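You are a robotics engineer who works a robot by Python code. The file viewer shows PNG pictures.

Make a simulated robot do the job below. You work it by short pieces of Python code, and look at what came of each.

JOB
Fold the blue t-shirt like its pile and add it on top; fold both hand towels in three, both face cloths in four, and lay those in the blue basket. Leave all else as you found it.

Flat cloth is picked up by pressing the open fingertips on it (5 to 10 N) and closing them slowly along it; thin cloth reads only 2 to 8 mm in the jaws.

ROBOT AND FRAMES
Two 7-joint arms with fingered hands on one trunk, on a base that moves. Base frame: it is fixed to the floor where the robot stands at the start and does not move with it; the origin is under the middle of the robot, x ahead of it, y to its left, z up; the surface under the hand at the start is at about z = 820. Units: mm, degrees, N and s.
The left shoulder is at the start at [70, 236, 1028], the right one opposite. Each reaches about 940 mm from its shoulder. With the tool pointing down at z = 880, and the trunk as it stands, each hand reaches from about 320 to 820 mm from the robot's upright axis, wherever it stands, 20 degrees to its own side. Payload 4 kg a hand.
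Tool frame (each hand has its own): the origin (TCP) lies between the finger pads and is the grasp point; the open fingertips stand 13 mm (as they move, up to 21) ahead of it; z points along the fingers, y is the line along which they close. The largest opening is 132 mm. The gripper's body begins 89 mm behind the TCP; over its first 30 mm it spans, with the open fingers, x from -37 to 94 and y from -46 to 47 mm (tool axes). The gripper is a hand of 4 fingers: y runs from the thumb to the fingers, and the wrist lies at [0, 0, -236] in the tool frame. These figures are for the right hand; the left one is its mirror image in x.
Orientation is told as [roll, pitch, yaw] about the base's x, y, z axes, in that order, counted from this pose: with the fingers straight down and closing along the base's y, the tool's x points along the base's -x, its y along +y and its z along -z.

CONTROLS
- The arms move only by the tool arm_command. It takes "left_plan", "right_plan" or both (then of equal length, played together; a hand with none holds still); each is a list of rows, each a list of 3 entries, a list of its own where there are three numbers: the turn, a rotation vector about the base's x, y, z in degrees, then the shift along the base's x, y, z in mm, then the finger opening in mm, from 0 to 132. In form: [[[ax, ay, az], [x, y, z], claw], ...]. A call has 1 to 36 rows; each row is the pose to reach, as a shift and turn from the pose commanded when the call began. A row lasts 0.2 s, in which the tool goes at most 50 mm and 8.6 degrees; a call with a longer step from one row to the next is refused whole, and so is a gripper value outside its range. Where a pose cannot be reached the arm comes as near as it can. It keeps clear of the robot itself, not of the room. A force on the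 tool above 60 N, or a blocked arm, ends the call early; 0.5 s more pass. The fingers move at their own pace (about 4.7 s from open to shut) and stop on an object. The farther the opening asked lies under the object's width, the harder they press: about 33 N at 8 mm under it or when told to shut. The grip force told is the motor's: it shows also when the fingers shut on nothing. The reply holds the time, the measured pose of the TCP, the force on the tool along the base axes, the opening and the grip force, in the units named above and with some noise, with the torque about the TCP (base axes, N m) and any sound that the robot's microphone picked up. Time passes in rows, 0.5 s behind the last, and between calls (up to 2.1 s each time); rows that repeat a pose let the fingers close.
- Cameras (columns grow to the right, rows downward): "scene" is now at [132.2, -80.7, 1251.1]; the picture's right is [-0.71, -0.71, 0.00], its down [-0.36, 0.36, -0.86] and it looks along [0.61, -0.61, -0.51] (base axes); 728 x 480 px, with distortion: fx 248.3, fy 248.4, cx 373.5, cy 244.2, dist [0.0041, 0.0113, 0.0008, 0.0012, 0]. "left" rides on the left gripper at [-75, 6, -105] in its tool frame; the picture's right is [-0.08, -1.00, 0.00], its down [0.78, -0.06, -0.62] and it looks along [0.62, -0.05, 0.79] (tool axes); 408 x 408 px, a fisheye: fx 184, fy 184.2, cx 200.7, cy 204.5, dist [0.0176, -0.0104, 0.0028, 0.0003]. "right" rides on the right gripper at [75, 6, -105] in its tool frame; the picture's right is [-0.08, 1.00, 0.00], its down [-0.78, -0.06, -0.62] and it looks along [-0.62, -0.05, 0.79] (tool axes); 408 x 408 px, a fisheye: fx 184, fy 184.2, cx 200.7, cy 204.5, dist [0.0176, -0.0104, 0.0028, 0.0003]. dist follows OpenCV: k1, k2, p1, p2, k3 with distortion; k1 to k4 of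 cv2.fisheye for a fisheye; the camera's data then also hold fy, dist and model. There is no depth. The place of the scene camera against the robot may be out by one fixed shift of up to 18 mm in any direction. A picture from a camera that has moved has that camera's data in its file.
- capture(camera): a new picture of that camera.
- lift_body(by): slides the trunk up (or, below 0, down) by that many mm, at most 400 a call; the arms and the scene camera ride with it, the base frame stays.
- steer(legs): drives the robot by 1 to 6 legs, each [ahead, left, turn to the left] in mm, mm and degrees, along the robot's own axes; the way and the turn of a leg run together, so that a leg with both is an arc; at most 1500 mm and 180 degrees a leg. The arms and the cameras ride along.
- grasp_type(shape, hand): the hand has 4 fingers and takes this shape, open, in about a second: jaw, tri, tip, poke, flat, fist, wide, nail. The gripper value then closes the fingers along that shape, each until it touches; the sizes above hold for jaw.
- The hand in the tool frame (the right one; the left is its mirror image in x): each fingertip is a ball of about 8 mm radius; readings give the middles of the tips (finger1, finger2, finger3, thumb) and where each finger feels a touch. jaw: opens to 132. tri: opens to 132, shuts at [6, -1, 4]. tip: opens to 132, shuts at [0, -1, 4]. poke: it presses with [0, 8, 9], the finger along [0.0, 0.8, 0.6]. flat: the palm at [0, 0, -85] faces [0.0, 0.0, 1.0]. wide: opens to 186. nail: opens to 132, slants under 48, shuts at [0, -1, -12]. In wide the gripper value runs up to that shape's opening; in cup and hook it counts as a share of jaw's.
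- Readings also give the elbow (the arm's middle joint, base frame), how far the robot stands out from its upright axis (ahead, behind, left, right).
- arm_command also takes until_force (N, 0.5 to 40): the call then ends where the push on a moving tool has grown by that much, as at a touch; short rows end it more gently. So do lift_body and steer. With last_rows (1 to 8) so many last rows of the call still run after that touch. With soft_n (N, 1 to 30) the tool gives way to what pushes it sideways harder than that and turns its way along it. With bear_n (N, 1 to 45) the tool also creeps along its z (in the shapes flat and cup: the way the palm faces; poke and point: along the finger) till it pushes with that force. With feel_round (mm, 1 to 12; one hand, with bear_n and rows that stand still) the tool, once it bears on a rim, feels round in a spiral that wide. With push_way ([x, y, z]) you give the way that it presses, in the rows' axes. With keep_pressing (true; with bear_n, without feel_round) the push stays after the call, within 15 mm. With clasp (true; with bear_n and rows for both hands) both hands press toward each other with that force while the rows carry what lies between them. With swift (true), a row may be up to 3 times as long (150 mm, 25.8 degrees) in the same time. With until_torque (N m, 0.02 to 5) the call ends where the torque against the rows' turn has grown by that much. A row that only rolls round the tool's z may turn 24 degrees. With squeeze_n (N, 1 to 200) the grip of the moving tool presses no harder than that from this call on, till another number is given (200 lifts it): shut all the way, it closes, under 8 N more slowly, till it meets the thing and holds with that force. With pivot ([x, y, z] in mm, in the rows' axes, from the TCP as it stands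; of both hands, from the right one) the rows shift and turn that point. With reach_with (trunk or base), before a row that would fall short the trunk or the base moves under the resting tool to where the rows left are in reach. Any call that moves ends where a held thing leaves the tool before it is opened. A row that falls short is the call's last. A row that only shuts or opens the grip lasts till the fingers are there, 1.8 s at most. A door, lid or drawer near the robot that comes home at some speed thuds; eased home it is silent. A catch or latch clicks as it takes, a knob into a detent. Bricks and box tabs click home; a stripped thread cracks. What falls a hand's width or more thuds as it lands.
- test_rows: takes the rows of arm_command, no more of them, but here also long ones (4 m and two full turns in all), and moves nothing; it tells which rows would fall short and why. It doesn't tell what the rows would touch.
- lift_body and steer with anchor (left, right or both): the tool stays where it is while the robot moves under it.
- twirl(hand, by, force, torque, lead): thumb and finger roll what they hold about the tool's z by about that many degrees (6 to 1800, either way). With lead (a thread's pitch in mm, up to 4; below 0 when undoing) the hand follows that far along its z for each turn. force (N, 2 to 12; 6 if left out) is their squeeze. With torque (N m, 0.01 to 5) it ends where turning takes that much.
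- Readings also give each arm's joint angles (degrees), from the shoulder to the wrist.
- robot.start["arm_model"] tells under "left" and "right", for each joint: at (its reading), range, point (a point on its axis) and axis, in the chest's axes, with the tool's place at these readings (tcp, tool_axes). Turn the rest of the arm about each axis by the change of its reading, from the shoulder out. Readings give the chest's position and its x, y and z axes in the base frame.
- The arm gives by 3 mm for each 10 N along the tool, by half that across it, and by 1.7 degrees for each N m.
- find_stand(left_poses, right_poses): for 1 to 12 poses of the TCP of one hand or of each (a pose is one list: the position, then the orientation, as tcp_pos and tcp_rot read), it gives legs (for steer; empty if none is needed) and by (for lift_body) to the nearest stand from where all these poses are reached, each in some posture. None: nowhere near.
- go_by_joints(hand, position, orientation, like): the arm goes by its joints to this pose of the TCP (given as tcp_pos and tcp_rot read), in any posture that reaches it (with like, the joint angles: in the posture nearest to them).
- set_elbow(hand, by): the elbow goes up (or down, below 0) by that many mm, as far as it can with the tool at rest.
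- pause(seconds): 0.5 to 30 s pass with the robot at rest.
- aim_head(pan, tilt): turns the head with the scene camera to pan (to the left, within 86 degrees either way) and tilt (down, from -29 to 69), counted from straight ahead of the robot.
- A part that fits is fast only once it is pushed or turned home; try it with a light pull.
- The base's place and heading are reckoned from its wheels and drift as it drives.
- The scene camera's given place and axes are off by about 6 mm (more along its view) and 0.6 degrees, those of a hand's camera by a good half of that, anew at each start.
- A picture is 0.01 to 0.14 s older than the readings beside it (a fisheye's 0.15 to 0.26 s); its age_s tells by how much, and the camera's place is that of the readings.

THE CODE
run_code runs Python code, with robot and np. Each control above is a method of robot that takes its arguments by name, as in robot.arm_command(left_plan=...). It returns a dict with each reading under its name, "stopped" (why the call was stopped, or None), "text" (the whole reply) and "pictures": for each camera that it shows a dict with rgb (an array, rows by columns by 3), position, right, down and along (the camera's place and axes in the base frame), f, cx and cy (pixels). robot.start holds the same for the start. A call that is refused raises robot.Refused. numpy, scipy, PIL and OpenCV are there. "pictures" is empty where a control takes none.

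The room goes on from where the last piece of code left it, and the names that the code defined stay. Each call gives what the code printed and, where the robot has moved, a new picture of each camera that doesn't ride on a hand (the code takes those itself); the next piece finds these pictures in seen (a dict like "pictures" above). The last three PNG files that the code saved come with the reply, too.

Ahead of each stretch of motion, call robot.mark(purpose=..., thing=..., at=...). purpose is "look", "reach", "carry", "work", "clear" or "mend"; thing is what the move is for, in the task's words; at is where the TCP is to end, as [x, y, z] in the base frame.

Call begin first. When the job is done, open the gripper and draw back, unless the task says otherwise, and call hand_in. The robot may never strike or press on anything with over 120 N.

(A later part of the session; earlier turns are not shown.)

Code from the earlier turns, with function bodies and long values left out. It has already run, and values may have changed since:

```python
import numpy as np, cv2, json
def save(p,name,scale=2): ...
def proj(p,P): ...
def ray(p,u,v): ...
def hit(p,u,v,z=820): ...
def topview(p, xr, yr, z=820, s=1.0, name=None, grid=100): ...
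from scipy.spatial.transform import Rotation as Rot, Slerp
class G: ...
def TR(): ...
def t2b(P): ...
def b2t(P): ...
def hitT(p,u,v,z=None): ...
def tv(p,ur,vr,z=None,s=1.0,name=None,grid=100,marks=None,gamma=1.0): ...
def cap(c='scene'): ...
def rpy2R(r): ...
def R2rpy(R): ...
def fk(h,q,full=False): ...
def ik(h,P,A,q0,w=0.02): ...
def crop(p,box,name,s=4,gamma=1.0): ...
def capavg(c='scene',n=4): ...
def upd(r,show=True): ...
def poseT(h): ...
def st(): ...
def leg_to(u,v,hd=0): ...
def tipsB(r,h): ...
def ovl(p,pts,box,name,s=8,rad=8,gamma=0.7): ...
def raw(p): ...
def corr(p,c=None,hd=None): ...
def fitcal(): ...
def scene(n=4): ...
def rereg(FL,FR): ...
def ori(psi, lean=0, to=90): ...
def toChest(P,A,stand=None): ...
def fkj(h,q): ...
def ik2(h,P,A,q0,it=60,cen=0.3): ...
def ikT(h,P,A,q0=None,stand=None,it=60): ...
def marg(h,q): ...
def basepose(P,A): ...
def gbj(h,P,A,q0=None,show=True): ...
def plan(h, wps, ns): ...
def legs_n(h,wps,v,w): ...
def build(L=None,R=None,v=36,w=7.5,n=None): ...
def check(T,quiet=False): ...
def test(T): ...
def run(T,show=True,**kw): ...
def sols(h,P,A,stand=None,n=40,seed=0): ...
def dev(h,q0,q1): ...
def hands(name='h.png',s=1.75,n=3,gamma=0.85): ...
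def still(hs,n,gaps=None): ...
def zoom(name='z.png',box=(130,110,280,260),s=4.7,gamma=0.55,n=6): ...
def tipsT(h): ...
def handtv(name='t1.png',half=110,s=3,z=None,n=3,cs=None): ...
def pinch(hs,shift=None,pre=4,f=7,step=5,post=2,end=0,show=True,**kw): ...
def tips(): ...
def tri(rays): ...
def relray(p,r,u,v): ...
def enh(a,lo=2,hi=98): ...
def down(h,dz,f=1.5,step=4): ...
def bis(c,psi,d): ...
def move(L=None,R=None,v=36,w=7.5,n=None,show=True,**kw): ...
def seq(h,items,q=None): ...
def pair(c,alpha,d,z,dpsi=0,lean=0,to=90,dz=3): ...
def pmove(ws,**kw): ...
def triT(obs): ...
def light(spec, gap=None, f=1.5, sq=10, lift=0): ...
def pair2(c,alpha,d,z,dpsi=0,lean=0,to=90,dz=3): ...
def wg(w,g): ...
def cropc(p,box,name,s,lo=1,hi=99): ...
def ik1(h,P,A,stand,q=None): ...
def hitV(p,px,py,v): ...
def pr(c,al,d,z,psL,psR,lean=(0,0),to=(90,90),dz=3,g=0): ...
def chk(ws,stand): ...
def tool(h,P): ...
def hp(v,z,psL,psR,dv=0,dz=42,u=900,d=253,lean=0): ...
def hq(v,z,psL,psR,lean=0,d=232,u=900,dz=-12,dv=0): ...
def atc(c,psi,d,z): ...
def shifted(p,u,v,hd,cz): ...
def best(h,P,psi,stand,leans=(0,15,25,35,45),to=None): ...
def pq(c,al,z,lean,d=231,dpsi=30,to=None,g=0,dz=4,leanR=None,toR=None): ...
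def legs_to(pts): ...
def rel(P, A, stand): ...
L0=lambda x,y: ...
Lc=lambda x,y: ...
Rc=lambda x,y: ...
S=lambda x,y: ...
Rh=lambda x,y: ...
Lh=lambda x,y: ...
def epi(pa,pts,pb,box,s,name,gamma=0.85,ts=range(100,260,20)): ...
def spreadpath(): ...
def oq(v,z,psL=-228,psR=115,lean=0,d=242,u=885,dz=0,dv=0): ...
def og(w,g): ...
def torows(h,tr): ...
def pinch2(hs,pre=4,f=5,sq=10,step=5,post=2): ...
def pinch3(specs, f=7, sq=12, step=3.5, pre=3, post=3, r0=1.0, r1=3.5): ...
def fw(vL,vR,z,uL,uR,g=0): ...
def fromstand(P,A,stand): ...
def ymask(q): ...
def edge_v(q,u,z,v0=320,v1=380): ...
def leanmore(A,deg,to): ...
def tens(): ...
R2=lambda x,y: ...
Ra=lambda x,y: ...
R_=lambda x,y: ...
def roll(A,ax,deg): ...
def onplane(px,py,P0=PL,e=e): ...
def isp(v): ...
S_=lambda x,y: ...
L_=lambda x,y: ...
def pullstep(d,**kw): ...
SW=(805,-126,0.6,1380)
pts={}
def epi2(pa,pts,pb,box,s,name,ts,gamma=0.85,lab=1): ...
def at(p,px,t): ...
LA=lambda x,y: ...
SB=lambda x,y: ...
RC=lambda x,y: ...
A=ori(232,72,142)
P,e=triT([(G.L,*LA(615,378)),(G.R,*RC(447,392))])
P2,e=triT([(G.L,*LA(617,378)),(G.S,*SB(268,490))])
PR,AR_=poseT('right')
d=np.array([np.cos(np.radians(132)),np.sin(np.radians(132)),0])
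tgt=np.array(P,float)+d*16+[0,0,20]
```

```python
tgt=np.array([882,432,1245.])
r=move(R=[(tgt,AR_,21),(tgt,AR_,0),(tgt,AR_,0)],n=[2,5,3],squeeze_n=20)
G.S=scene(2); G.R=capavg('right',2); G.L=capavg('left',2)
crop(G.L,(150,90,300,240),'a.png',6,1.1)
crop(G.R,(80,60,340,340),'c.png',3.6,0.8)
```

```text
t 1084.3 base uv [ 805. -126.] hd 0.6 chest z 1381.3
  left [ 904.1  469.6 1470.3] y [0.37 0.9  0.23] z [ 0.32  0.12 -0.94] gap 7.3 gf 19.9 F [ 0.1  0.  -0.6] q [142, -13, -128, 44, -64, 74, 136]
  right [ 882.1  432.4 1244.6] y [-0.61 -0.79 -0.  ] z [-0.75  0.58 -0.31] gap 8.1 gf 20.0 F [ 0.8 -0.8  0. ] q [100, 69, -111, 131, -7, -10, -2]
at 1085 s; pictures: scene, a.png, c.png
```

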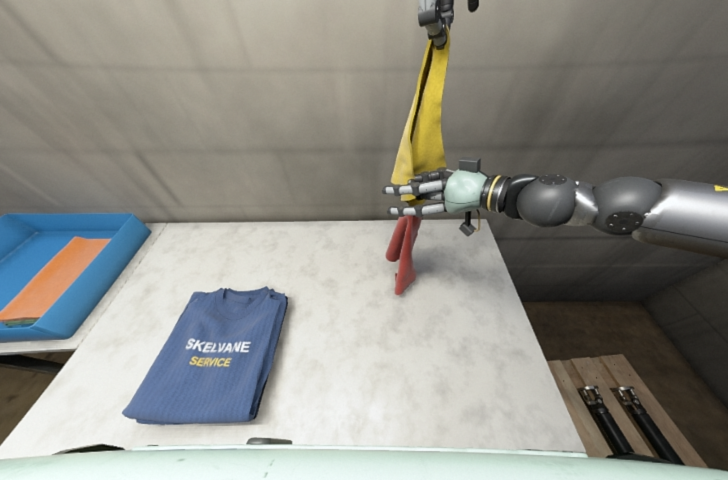

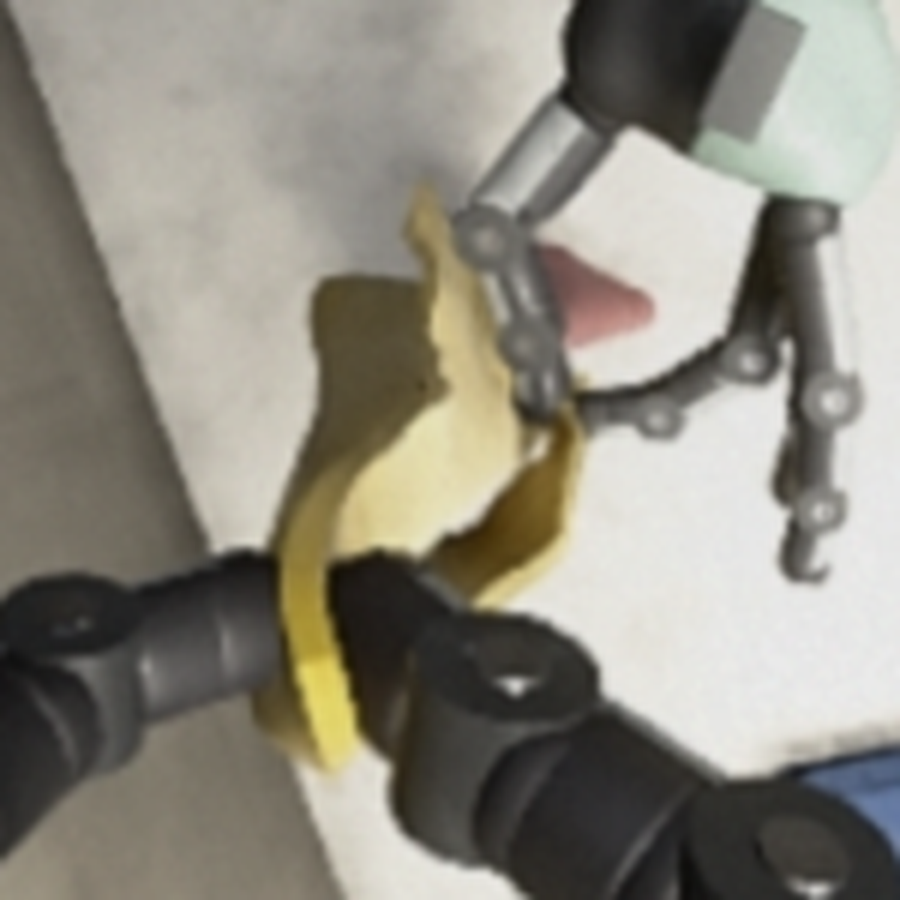

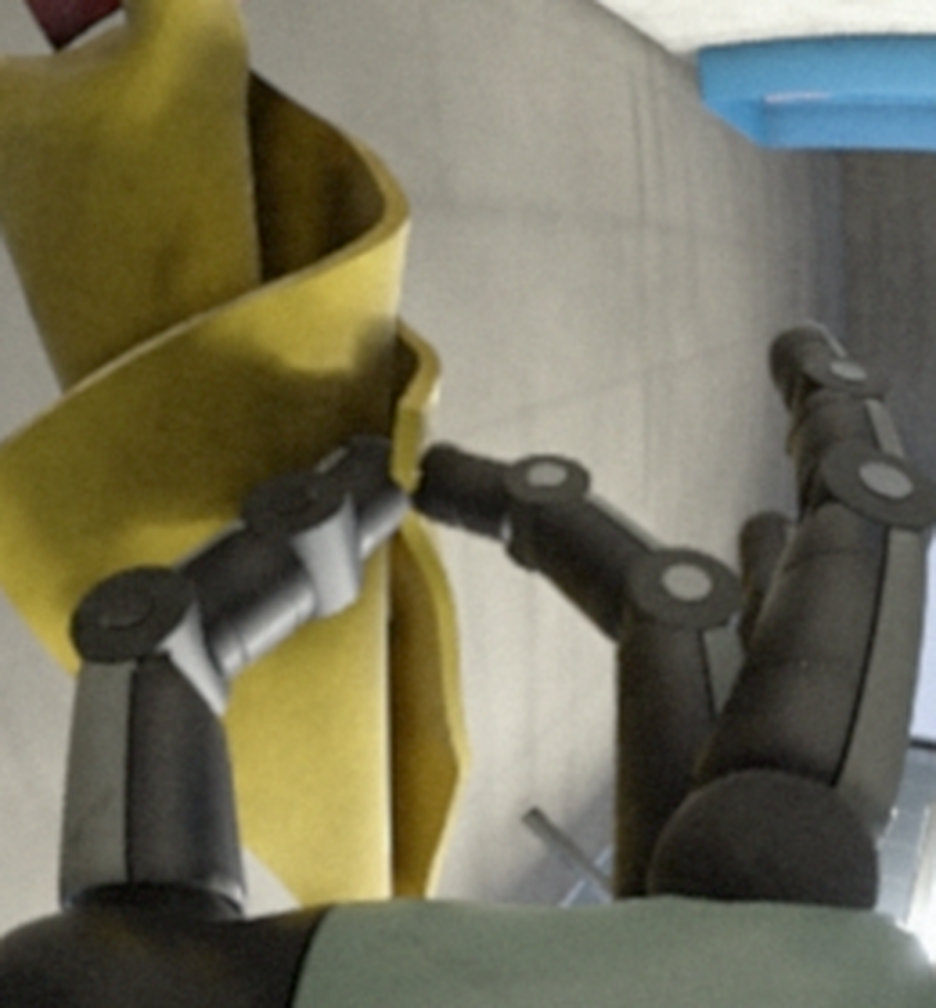

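```python
PR,AR_=poseT('right')
d=np.array([np.cos(np.radians(146)),np.sin(np.radians(146)),0])
tgt=PR+d*14
r=move(R=[(PR,AR_,19),(tgt,AR_,19),(tgt,AR_,0),(tgt,AR_,0)],n=[3,3,4,2],squeeze_n=20)
G.S=scene(2); G.R=capavg('right',3); G.L=capavg('left',3)
crop(G.L,(190,110,300,220),'a.png',8,1.1)
crop(G.R,(130,110,290,290),'c.png',5.5,0.7)
```

```text
t 1089.1 base uv [ 805. -126.] hd 0.6 chest z 1381.3
  left [ 904.1  469.6 1470.3] y [0.37 0.9  0.23] z [ 0.32  0.12 -0.94] gap 7.3 gf 19.9 F [ 0.2 -0.  -0.6] q [142, -13, -128, 44, -64, 74, 136]
  right [ 870.5  439.6 1245. ] y [-0.61 -0.79 -0.  ] z [-0.75  0.58 -0.31] gap 7.9 gf 19.8 F [ 0.6 -0.8  0.1] q [100, 66, -110, 129, -6, -11, -1]
at 1090 s; pictures: scene, a.png, c.png
```

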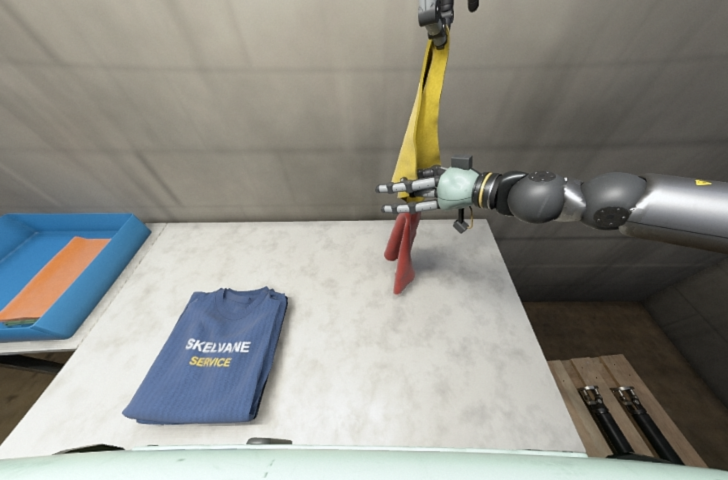

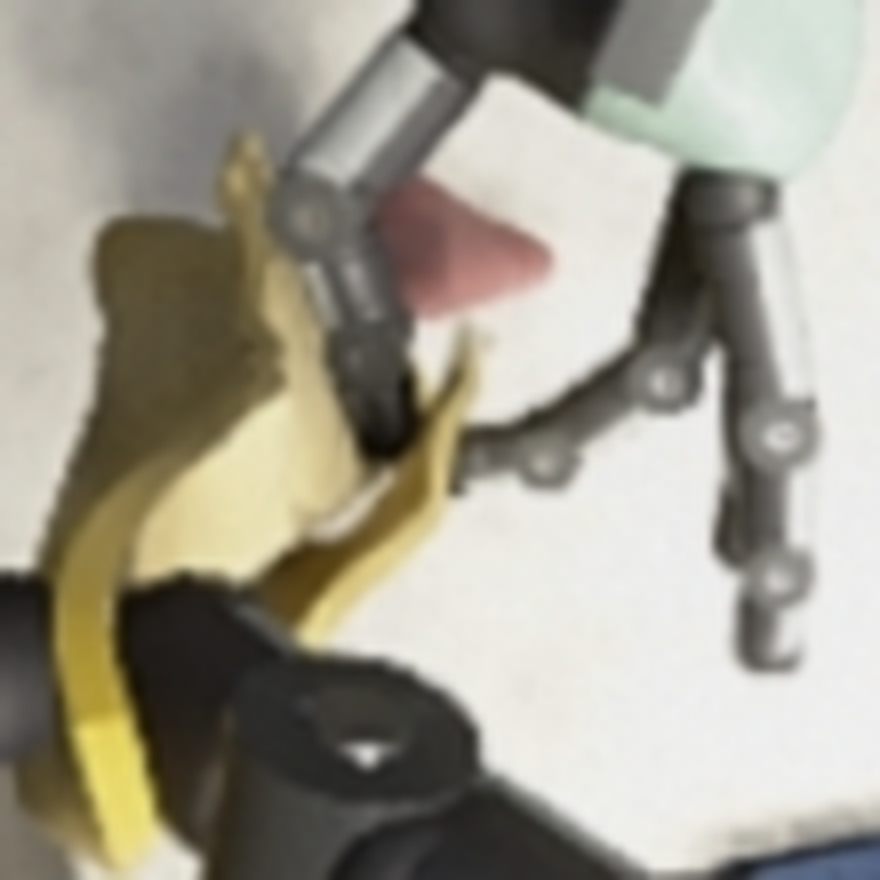

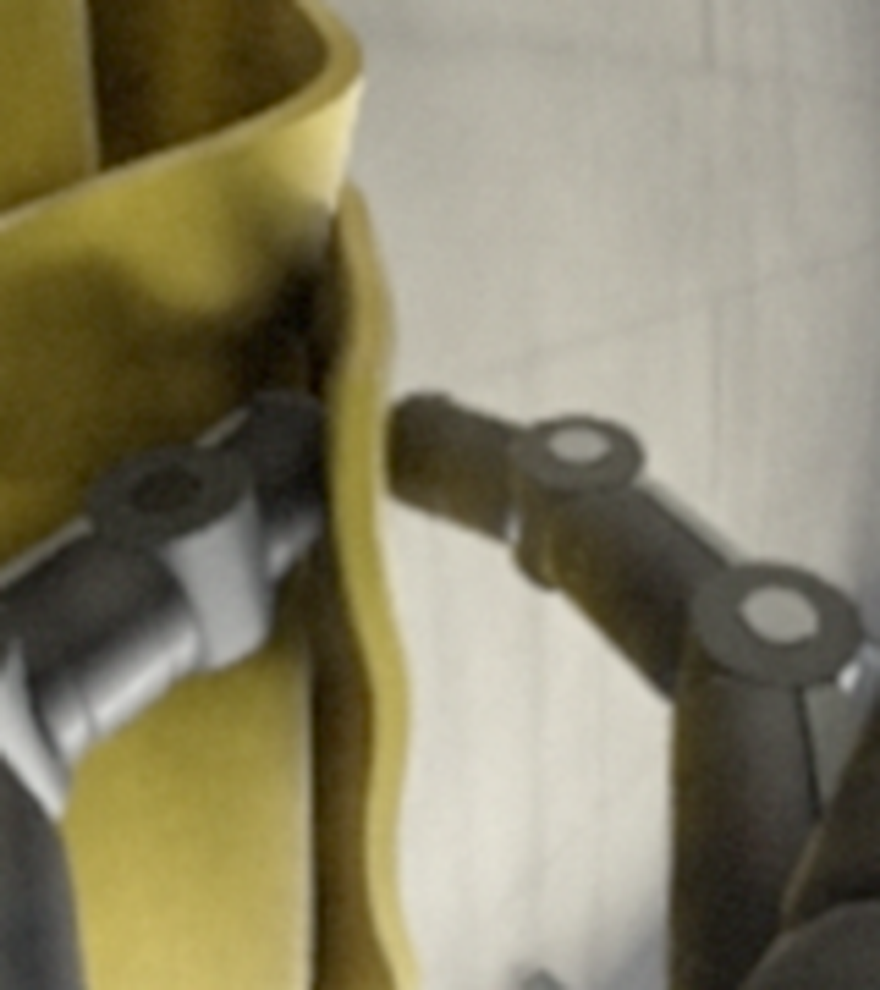

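```python
PL,AL_=poseT('left'); PR,AR_=poseT('right')
WL=[((865,485,1455),ori(72,26,15),0),((815,475,1400),ori(80,42,5),0),((850,450,1300),ori(88,60,0),0),((935,440,1222),ori(92,72,0),0)]
WR=[((915,395,1262),ori(245,66,155),0),((1005,405,1330),ori(258,50,168),0),((1030,425,1410),ori(266,34,176),0),((1015,435,1438),ori(270,26,180),0)]
for a,b in zip(WL,WR): print(round(np.linalg.norm(np.array(a[0])-b[0])))
seq('left',[(SW,w[0],w[1]) for w in WL]); seq('right',[(SW,w[0],w[1]) for w in WR])
T=build(WL,WR,30,7.5,None); print(len(T['left']),[round(np.linalg.norm(a[0]-b[0])) for a,b in zip(T['left'],T['right'])])
print(robot.test_rows(**{h+'_plan':torows(h,tr) for h,tr in T.items()})['text'][:500])
```

```text
219
214
212
230
   left (805, -126, 0.6, 1380) (865, 485, 1455) err 0 0 m 24 [138, 1, -119, 55, -60, 63, 145]
   left (805, -126, 0.6, 1380) (815, 475, 1400) err 0 0 m 19 [120, 27, -95, 78, -60, 44, 153]
   left (805, -126, 0.6, 1380) (850, 450, 1300) err 0 0 m 15 [86, 35, -68, 92, -56, 27, 157]
   left (805, -126, 0.6, 1380) (935, 440, 1222) err 0 0 m 21 [64, 26, -59, 91, -48, 17, 151]
   right (805, -126, 0.6, 1380) (915, 395, 1262) err 0 0 m 16 [102, 76, -102, 128, -22, 13, -3]
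   right (805, -126, 0.6, 1380) (1005, 405, 1330) err 0 0 m 28 [121, 69, -100, 107, -56, 42, -17]
   right (805, -126, 0.6, 1380) (1030, 425, 1410) err 0 0 m 16 [146, 44, -129, 84, -68, 63, -36]
   right (805, -126, 0.6, 1380) (1015, 435, 1438) err 0 0 m 8 [150, 28, -139, 74, -70, 73, -45]
15 [227, 224, 219, 212, 210, 214, 214, 207, 203, 206, 212, 218, 222, 227, 230]
every row is in reach
left fingertips at the last pose, as now bent (base frame): [[696.0, -1178.0, 1240.0], [630.0, -1144.0, 1220.0], [700.0, -1164.0, 1196.0], [617.0, -1137.0, 1222.0]]
right fingertips at the last pose, as now bent (base frame): [[513.0, -1201.0, 1424.0], [587.0, -1208.0, 1435.0], [528.0, -1163.0, 1444.0], [603.0, -1215.0, 1436.0]]
at 1092 s; pictures: scene
```

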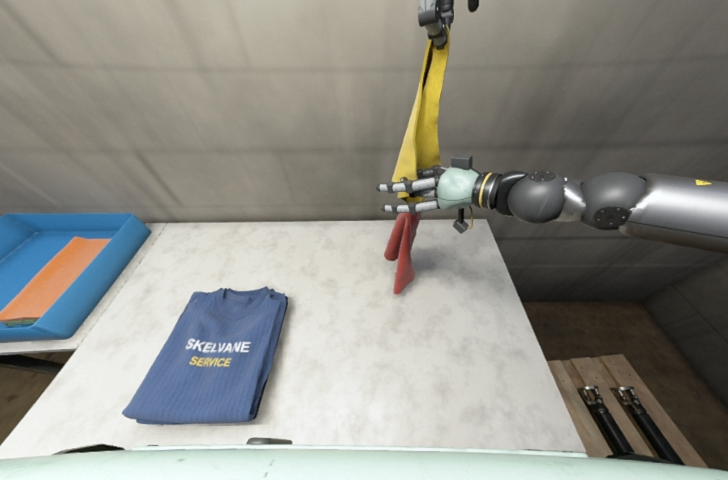

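```python
WL=[((865,485,1460),ori(72,24,15),0),((815,480,1435),ori(80,28,5),0),((800,468,1412),ori(86,32,0),0)]
WR=[((915,395,1265),ori(245,66,155),0),((995,405,1335),ori(258,50,168),0),((1024,430,1408),ori(266,32,176),0)]
robot.mark(purpose='work',thing='yellow face cloth',at=t2b((1024,430,1408)).tolist())
r=move(L=WL,R=WR,v=22,w=5)
robot.pause(seconds=0.6)
G.S=scene(4); crop(G.S,(310,40,550,330),'b.png',3.8,0.9); hands()
```

```text
t 1095.3 base uv [ 804. -127.] hd 0.6 chest z 1379.5
  left [ 799.5  467.5 1411.9] y [0.06 1.   0.04] z [ 0.53 -0.   -0.85] gap 7.0 gf 20.3 F [ 3.6 -0.1  0. ] q [129, 18, -103, 68, -71, 53, 151]
  right [1022.3  430.4 1408.7] y [-0.07 -1.    0.  ] z [-0.52  0.04 -0.85] gap 7.7 gf 20.3 F [-2.7 -0.2 -0.4] q [145, 42, -125, 82, -73, 61, -38]
at 1097 s; pictures: scene, b.png, h.png
```

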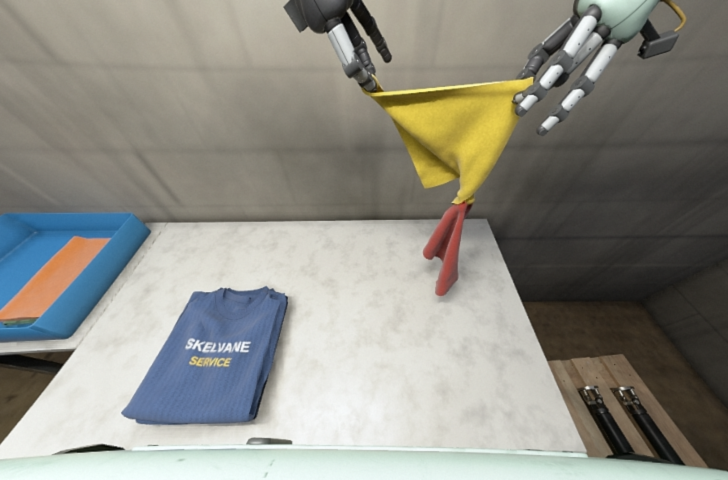

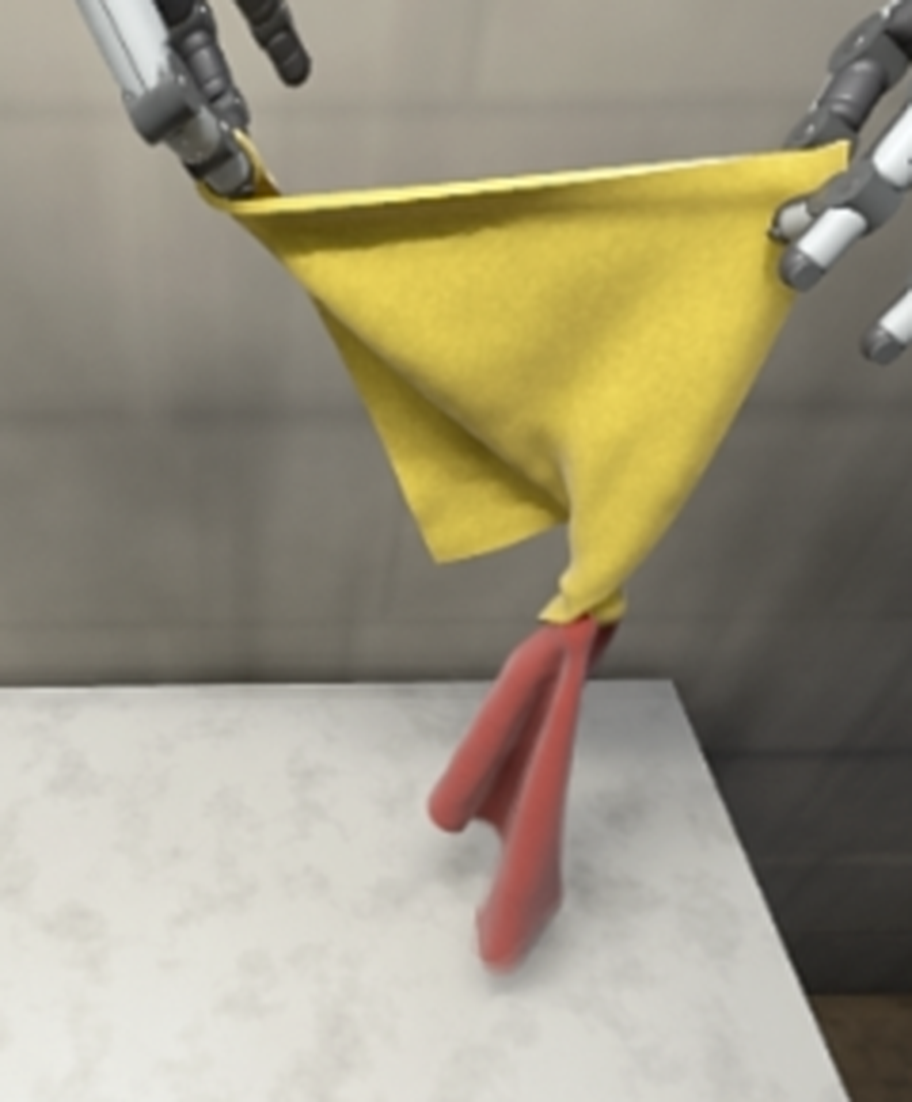

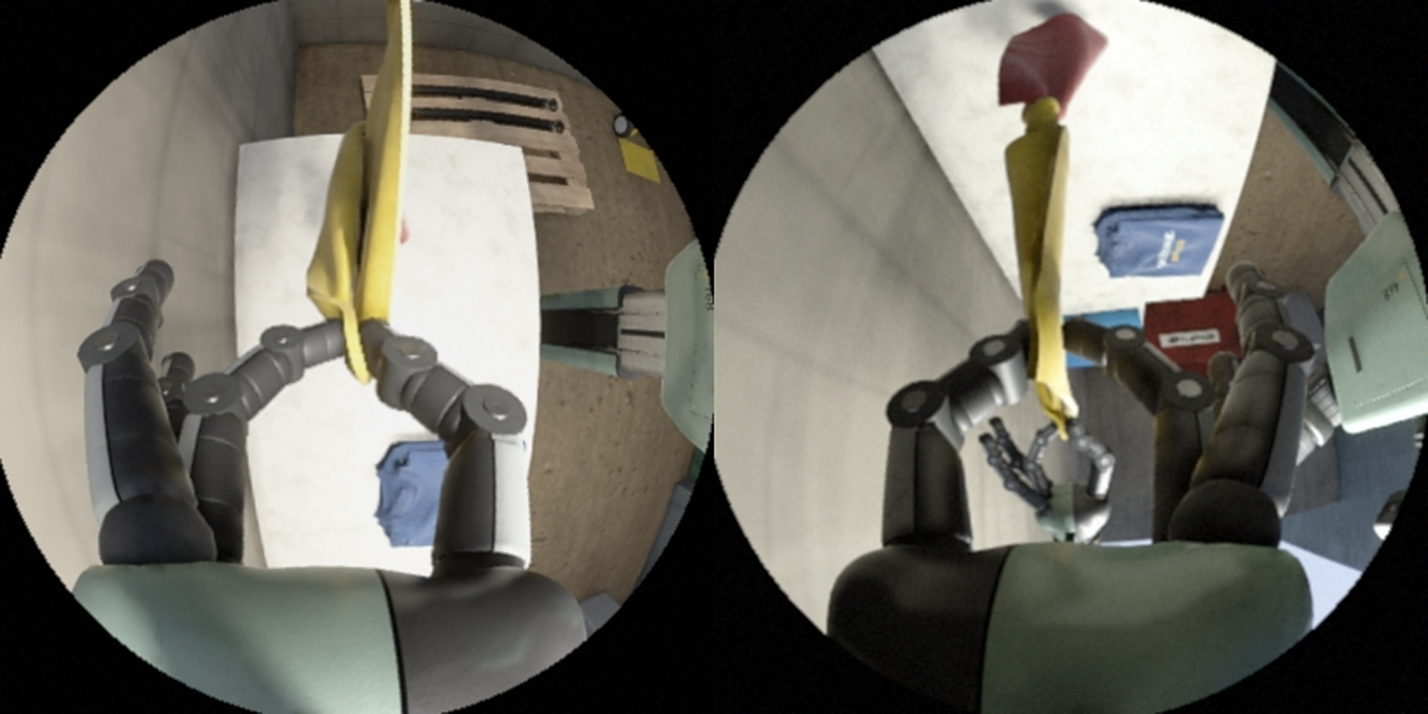

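```python
PL,AL_=poseT('left'); PR,AR_=poseT('right')
WL=[((850,460,1350),ori(86,45,0),0),((895,450,1285),ori(88,58,0),0)]
WR=[((1018,432,1420),AR_,0),((1005,435,1432),ori(268,28,178),0)]
WL2=[((895,450,1285),ori(88,58,0),34),((845,435,1290),ori(80,58,5),40),((850,360,1150),ori(25,62,30),34),((905,310,1020),ori(-30,66,56),30)]
seq('left',[(SW,w[0],w[1]) for w in WL+WL2])
```

```text
left (805, -126, 0.6, 1380) (850, 460, 1350) err 0 0 m 13 [108, 26, -83, 81, -63, 35, 159]
   left (805, -126, 0.6, 1380) (895, 450, 1285) err 0 0 m 15 [84, 28, -67, 89, -58, 21, 157]
   left (805, -126, 0.6, 1380) (895, 450, 1285) err 0 0 m 16 [83, 27, -65, 89, -60, 21, 156]
   left (805, -126, 0.6, 1380) (845, 435, 1290) err 0 0 m 21 [84, 38, -67, 100, -55, 19, 151]
   left (805, -126, 0.6, 1380) (850, 360, 1150) err 0 0 m 14 [67, 48, -81, 130, -27, -26, 78]
   left (805, -126, 0.6, 1380) (905, 310, 1020) err 0 0 m 23 [40, 23, -107, 121, 60, -53, -66]
at 1097 s; pictures: none, as the robot has not moved
```

```python
robot.mark(purpose='mend',thing='snagged face cloths',at=t2b((985,395,1020)).tolist())
r=move(L=WL,R=WR,v=24,show=False)
WL2=[((895,450,1285),ori(88,58,0),34),((845,435,1290),ori(80,58,5),40),((850,360,1160),ori(25,64,30),34),((920,305,1035),ori(-30,72,56),30)]
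r=move(L=WL2,v=32,n=[4,2,1,1])
robot.pause(seconds=0.5)
G.S=scene(4); crop(G.S,(370,60,590,340),'b.png',3.8,0.9); hands()
```

```text
t 1106.2 base uv [ 805. -126.] hd 0.6 chest z 1379.3
  left [ 920.3  304.2 1035.4] y [ 0.84 -0.55  0.07] z [ 0.54  0.78 -0.31] gap 30.8 gf 0.0 F [0.5 0.5 0.1] q [49, 16, -121, 119, 77, -50, -68]
  right [1007.2  434.9 1431. ] y [-0.03 -1.   -0.  ] z [-0.47  0.02 -0.88] gap 7.3 gf 20.1 F [ 0.3 -0.6 -0.5] q [146, 33, -129, 76, -75, 66, -43]
at 1108 s; pictures: scene, b.png, h.png
```

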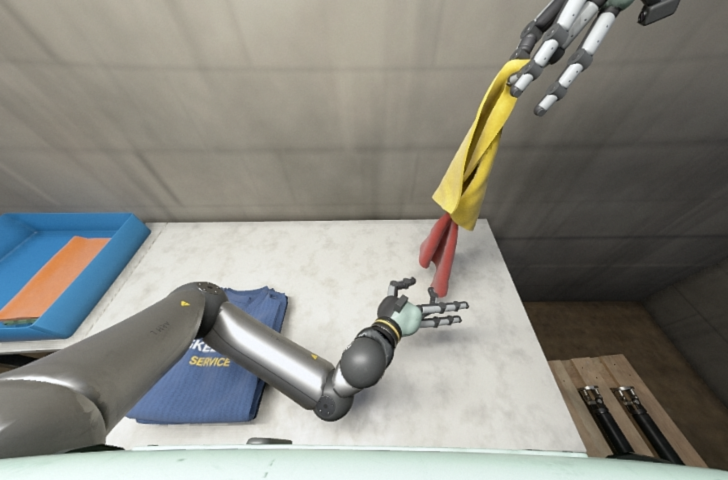

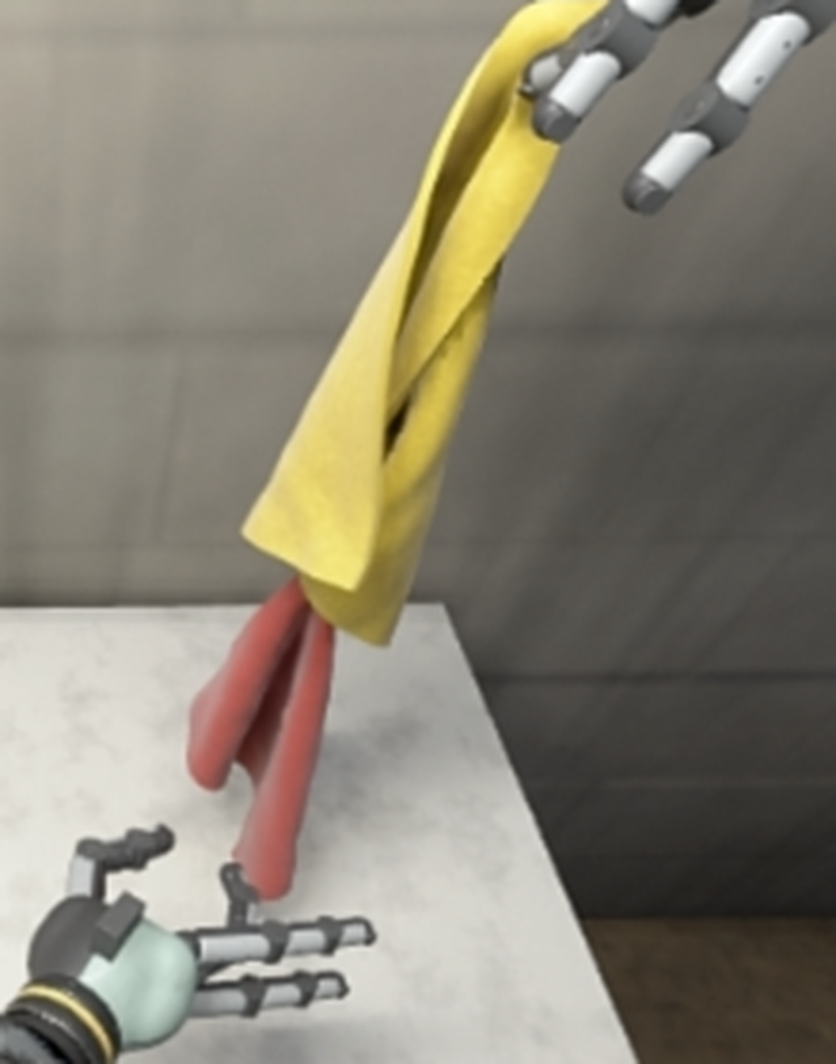

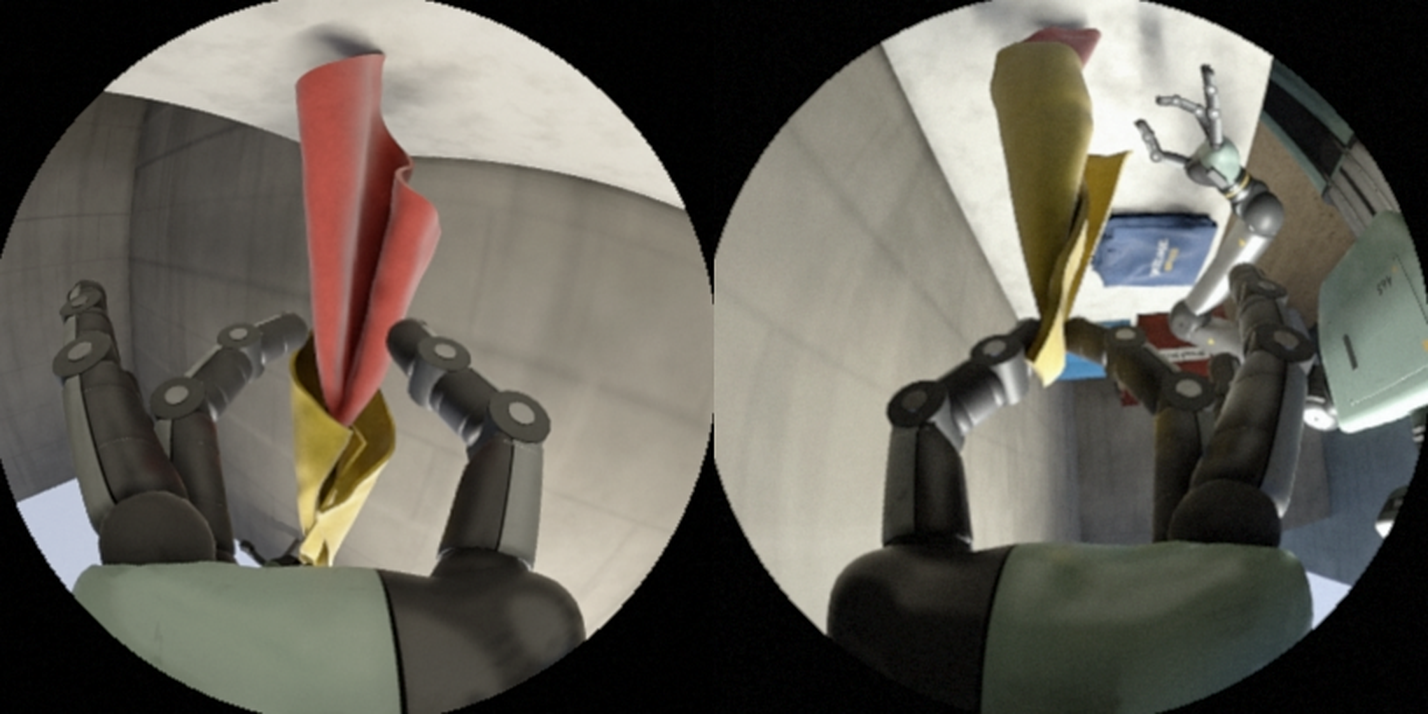

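```python
G.L=capavg('left',8)
crop(G.L,(150,180,250,300),'a.png',9,1.0)
SB=lambda x,y:(370+x/3.8-.5,60+y/3.8-.5)
epi2(G.L,[(335/1.75,65/1.75),(335/1.75,200/1.75),(338/1.75,290/1.75),(342/1.75,420/1.75),(400/1.75,230/1.75)],G.S,(400,190,490,310),9,'b.png',range(170,330,20))
for px in [(335/1.75,65/1.75),(335/1.75,200/1.75),(338/1.75,290/1.75),(342/1.75,420/1.75),(400/1.75,230/1.75)]:
    print([at(G.L,px,t).tolist() for t in (210,250,290)])
```

```text
[[975.0, 335.0, 889.0], [997.0, 362.0, 868.0], [1018.0, 388.0, 848.0]]
[[981.0, 366.0, 969.0], [1005.0, 398.0, 964.0], [1028.0, 430.0, 959.0]]
[[973.0, 371.0, 1026.0], [995.0, 404.0, 1032.0], [1016.0, 437.0, 1038.0]]
[[947.0, 354.0, 1105.0], [964.0, 384.0, 1125.0], [980.0, 414.0, 1146.0]]
[[945.0, 388.0, 982.0], [961.0, 425.0, 979.0], [977.0, 461.0, 976.0]]
at 1108 s; pictures: a.png, b.png
```

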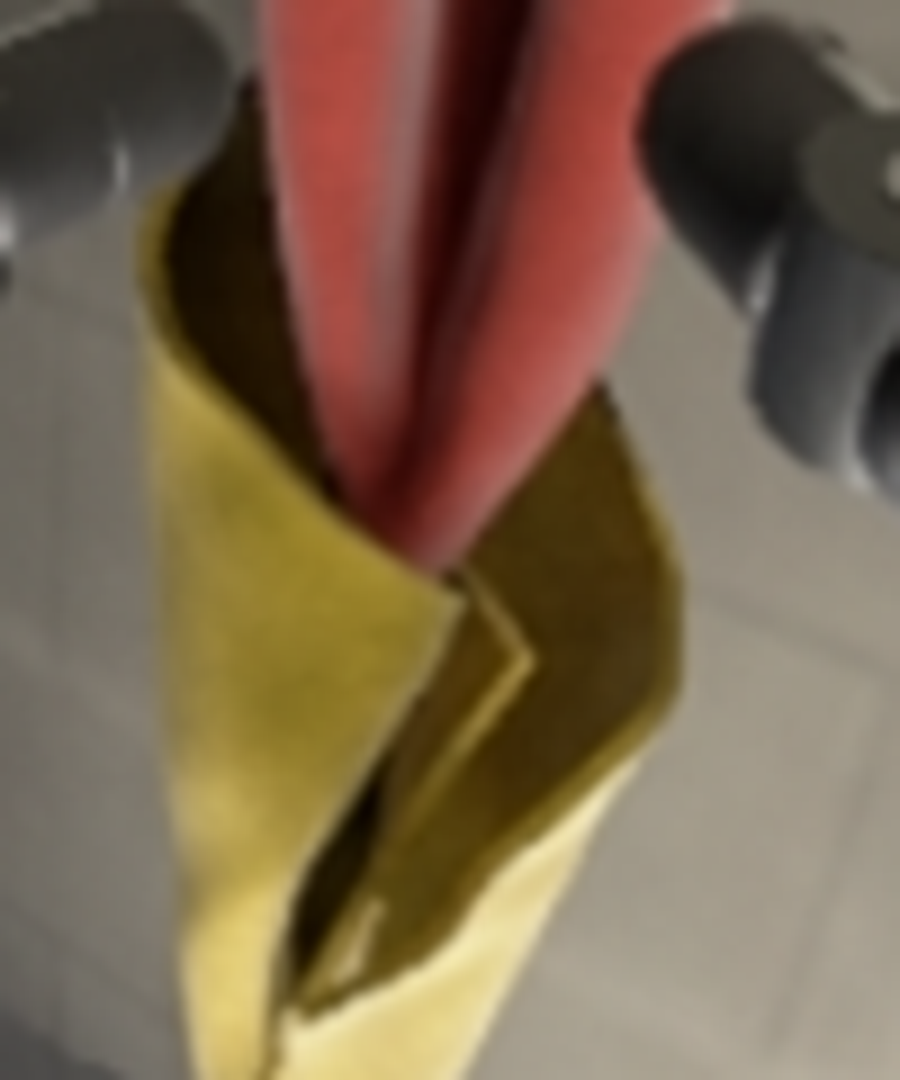

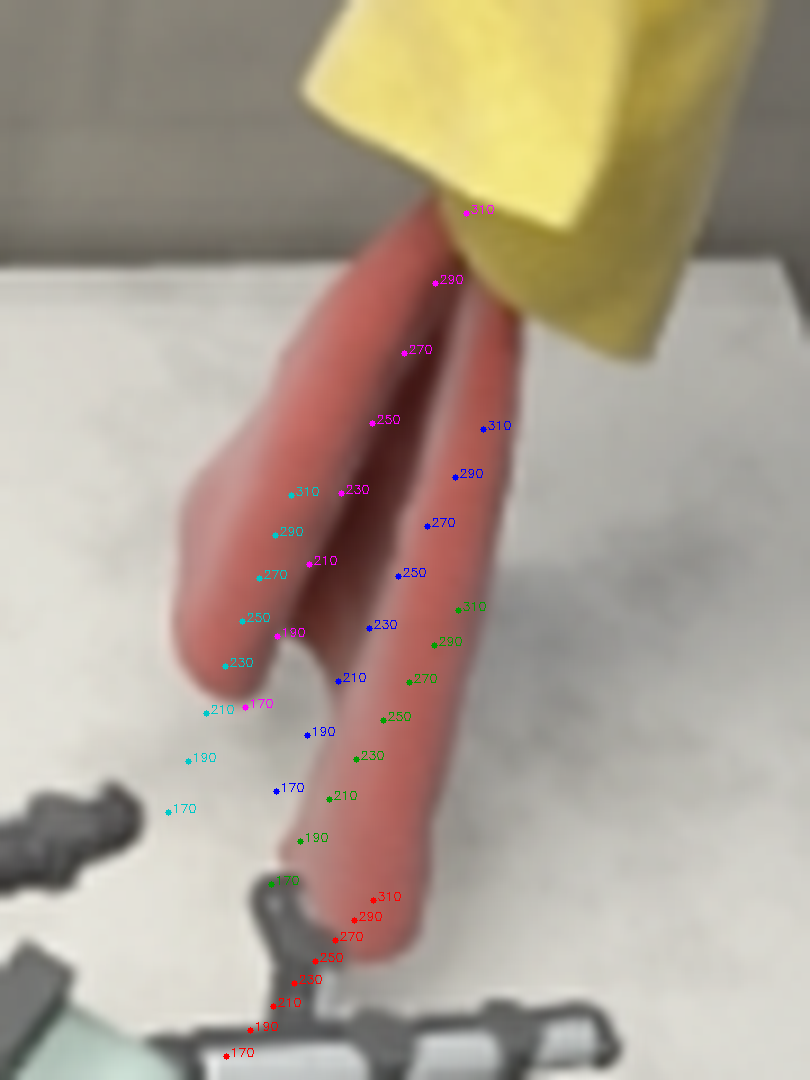

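```python
A=ori(-32,72,58)
r=move(L=[((975,372,1030),A,42),((1013,430,1022),A,42)],v=20,show=False)
G.L=capavg('left',2); crop(G.L,(60,40,360,340),'a.png',3,0.9)
G.S=scene(2); crop(G.S,(390,170,510,320),'b.png',6,0.9); st()
```

```text
t 1109.8 base uv [ 805. -126.] hd 0.6 chest z 1379.2
  left [1012.6  430.3 1021.2] y [ 0.85 -0.52  0.  ] z [ 0.5   0.81 -0.31] gap 41.4 gf 0.0 F [ 0.1  0.5 -0.3] q [50, 7, -102, 93, 40, -50, -43]
  right [1007.2  435.4 1430.8] y [-0.03 -1.   -0.  ] z [-0.47  0.02 -0.88] gap 7.3 gf 20.7 F [ 0.5 -0.5 -0.6] q [146, 33, -129, 76, -75, 66, -43]
at 1110 s; pictures: scene, a.png, b.png
```

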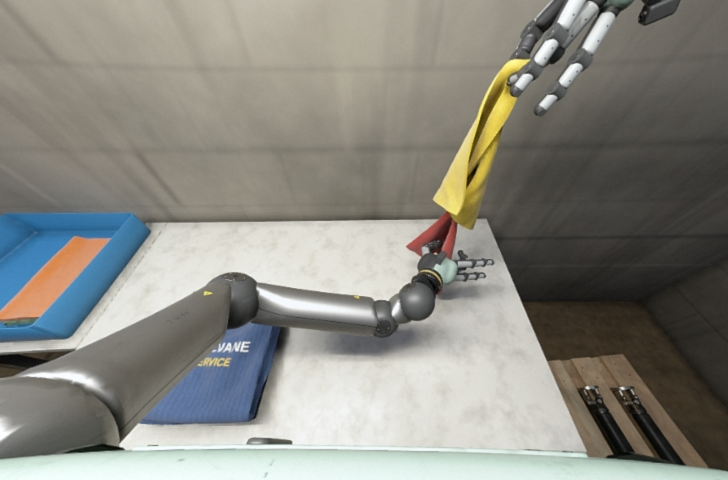

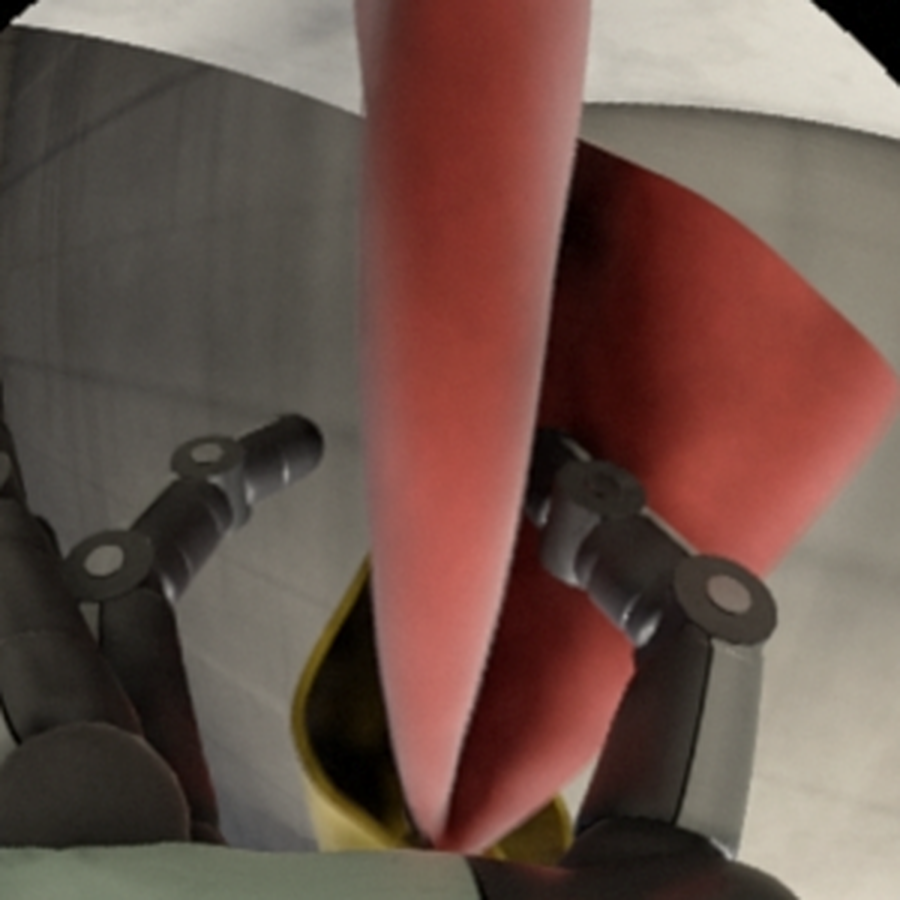

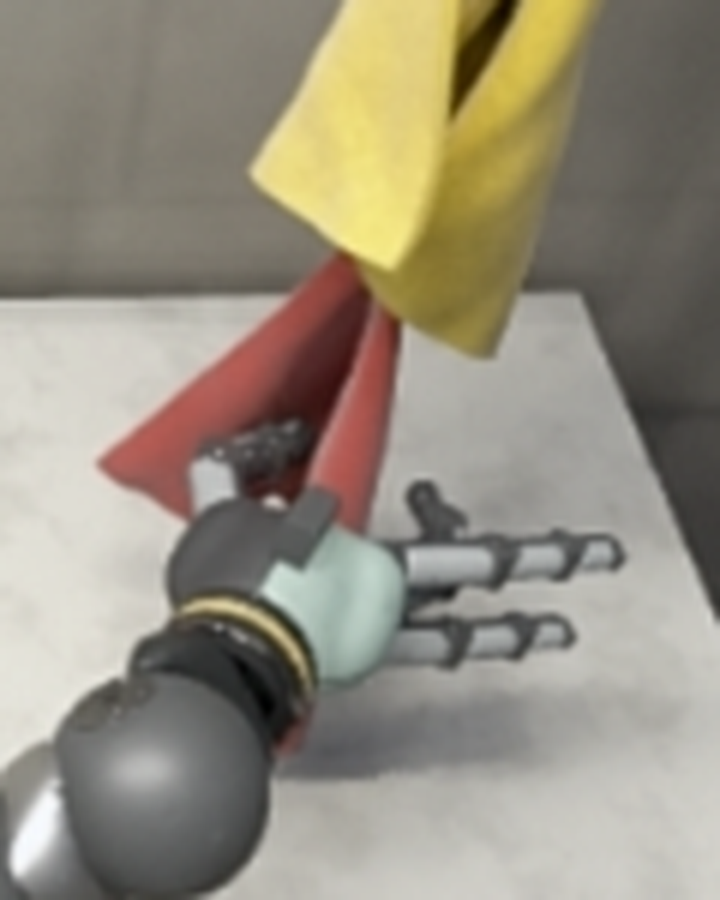

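```python
PL,AL_=poseT('left'); PR,AR_=poseT('right')
r=move(L=[(PL+[-2,2,0],AL_,0),(PL+[-2,2,0],AL_,0)],R=[(PR,AR_,0),(PR,AR_,0)],n=[7,3],squeeze_n=200)
G.cmd={h:poseT(h) for h in ('left','right')}
def runc(T,**kw):
    Tm=TR(); plans={}
    for h,tr in T.items():
        P0,A0=G.cmd[h]
        plans[h+'_plan']=[[np.round(np.degrees(Tm@Rot.from_matrix(A@A0.T).as_rotvec()),2).tolist(),np.round(Tm@(np.array(P,float)-P0),1).tolist(),float(g)] for P,A,g in tr]
    if kw.pop('test',False): return robot.test_rows(**plans)
    r=robot.arm_command(**plans,**kw); upd(r,False)
    for h,tr in T.items(): G.cmd[h]=(np.array(tr[-1][0],float),tr[-1][1])
    if r['stopped']: print('STOPPED',r['stopped'])
    return r
def pullc(d,fl=0.5):
    (PL,AL_),(PR,AR_)=G.cmd['left'],G.cmd['right']; e=(PR-PL)/np.linalg.norm(PR-PL); n=int(np.ceil(abs(d)/10))
    r=runc({'left':[(PL-e*d*fl*(i+1)/n,AL_,0) for i in range(n)],'right':[(PR+e*d*(1-fl)*(i+1)/n,AR_,0) for i in range(n)]}); print(G.r['time_s'],tens()); return r
pullc(30,0.9)
hands()
```

```text
t 1116.0 base uv [ 805. -126.] hd 0.6 chest z 1379.2
  left [1010.8  432.  1021.9] y [ 0.85 -0.52  0.  ] z [ 0.5   0.81 -0.31] gap 14.3 gf 32.6 F [0.3 0.6 0. ] q [50, 8, -102, 93, 39, -50, -42]
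  right [1006.4  434.2 1431.8] y [-0.03 -1.   -0.  ] z [-0.47  0.02 -0.88] gap 6.8 gf 32.8 F [ 0.4 -0.4 -0.7] q [147, 34, -129, 77, -76, 66, -43]
1117.1 (435.9, 4.5, 14.1, 6.8)
at 1118 s; pictures: scene, h.png
```

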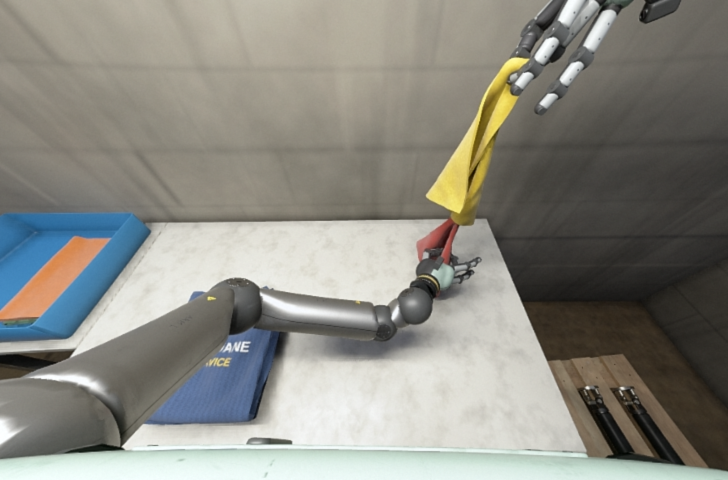

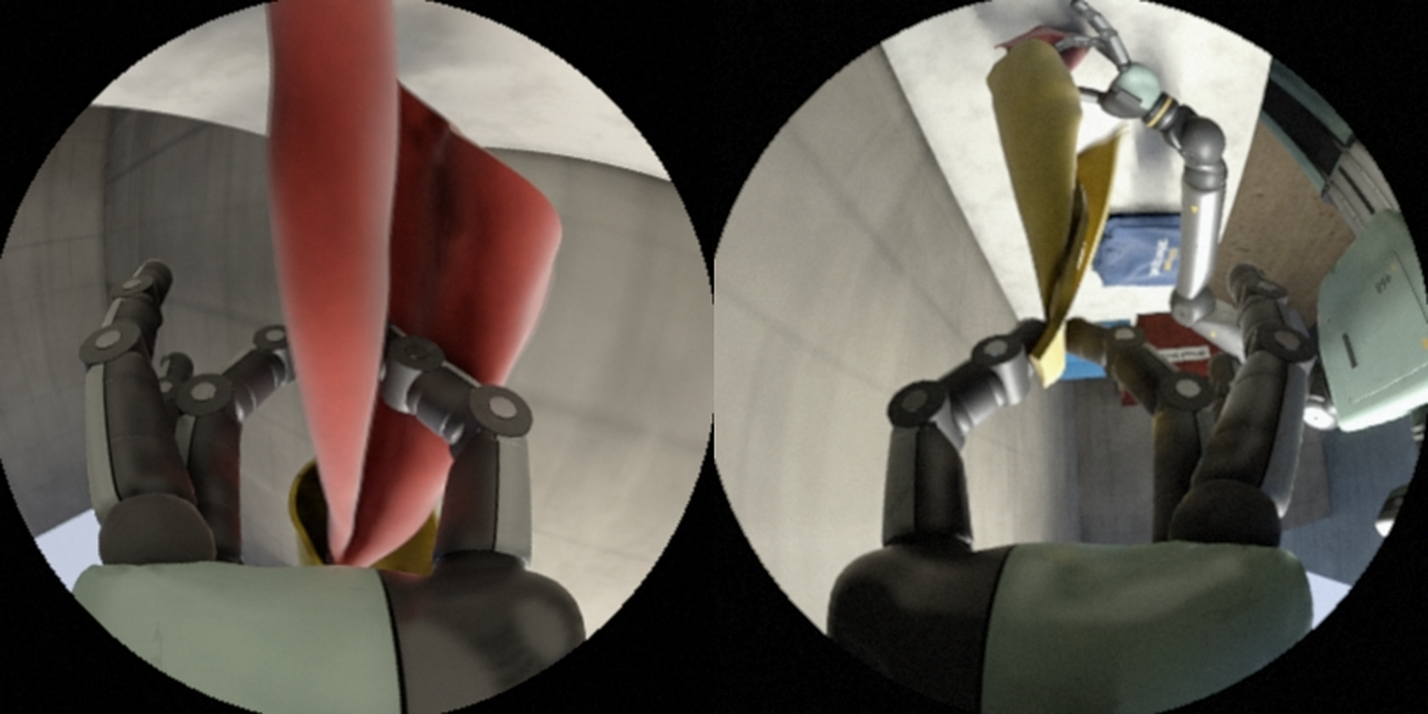

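```python
for k in range(6):
    pullc(12,0.9)
    if tens()[1]>27 or G.r['stopped']: break
hands('h.png',n=2)
for k in range(3):
    upd(robot.pause(seconds=3),False); print(G.r['time_s'],tens())
hands('h2.png',n=2)
```

```text
1120.6 (445.1, 7.7, 14.1, 6.8)
1121.4 (453.1, 12.1, 14.1, 6.4)
1122.3 (463.1, 17.1, 14.1, 4.6)
1123.2 (469.6, 23.2, 14.1, 2.2)
1124.0 (476.1, 30.0, 14.1, 0.7)
1128.0 (478.4, 28.5, 14.1, 0.7)
1131.1 (478.4, 28.4, 14.1, 0.7)
1134.1 (478.4, 28.4, 14.1, 0.7)
at 1134 s; pictures: scene, h.png, h2.png
```

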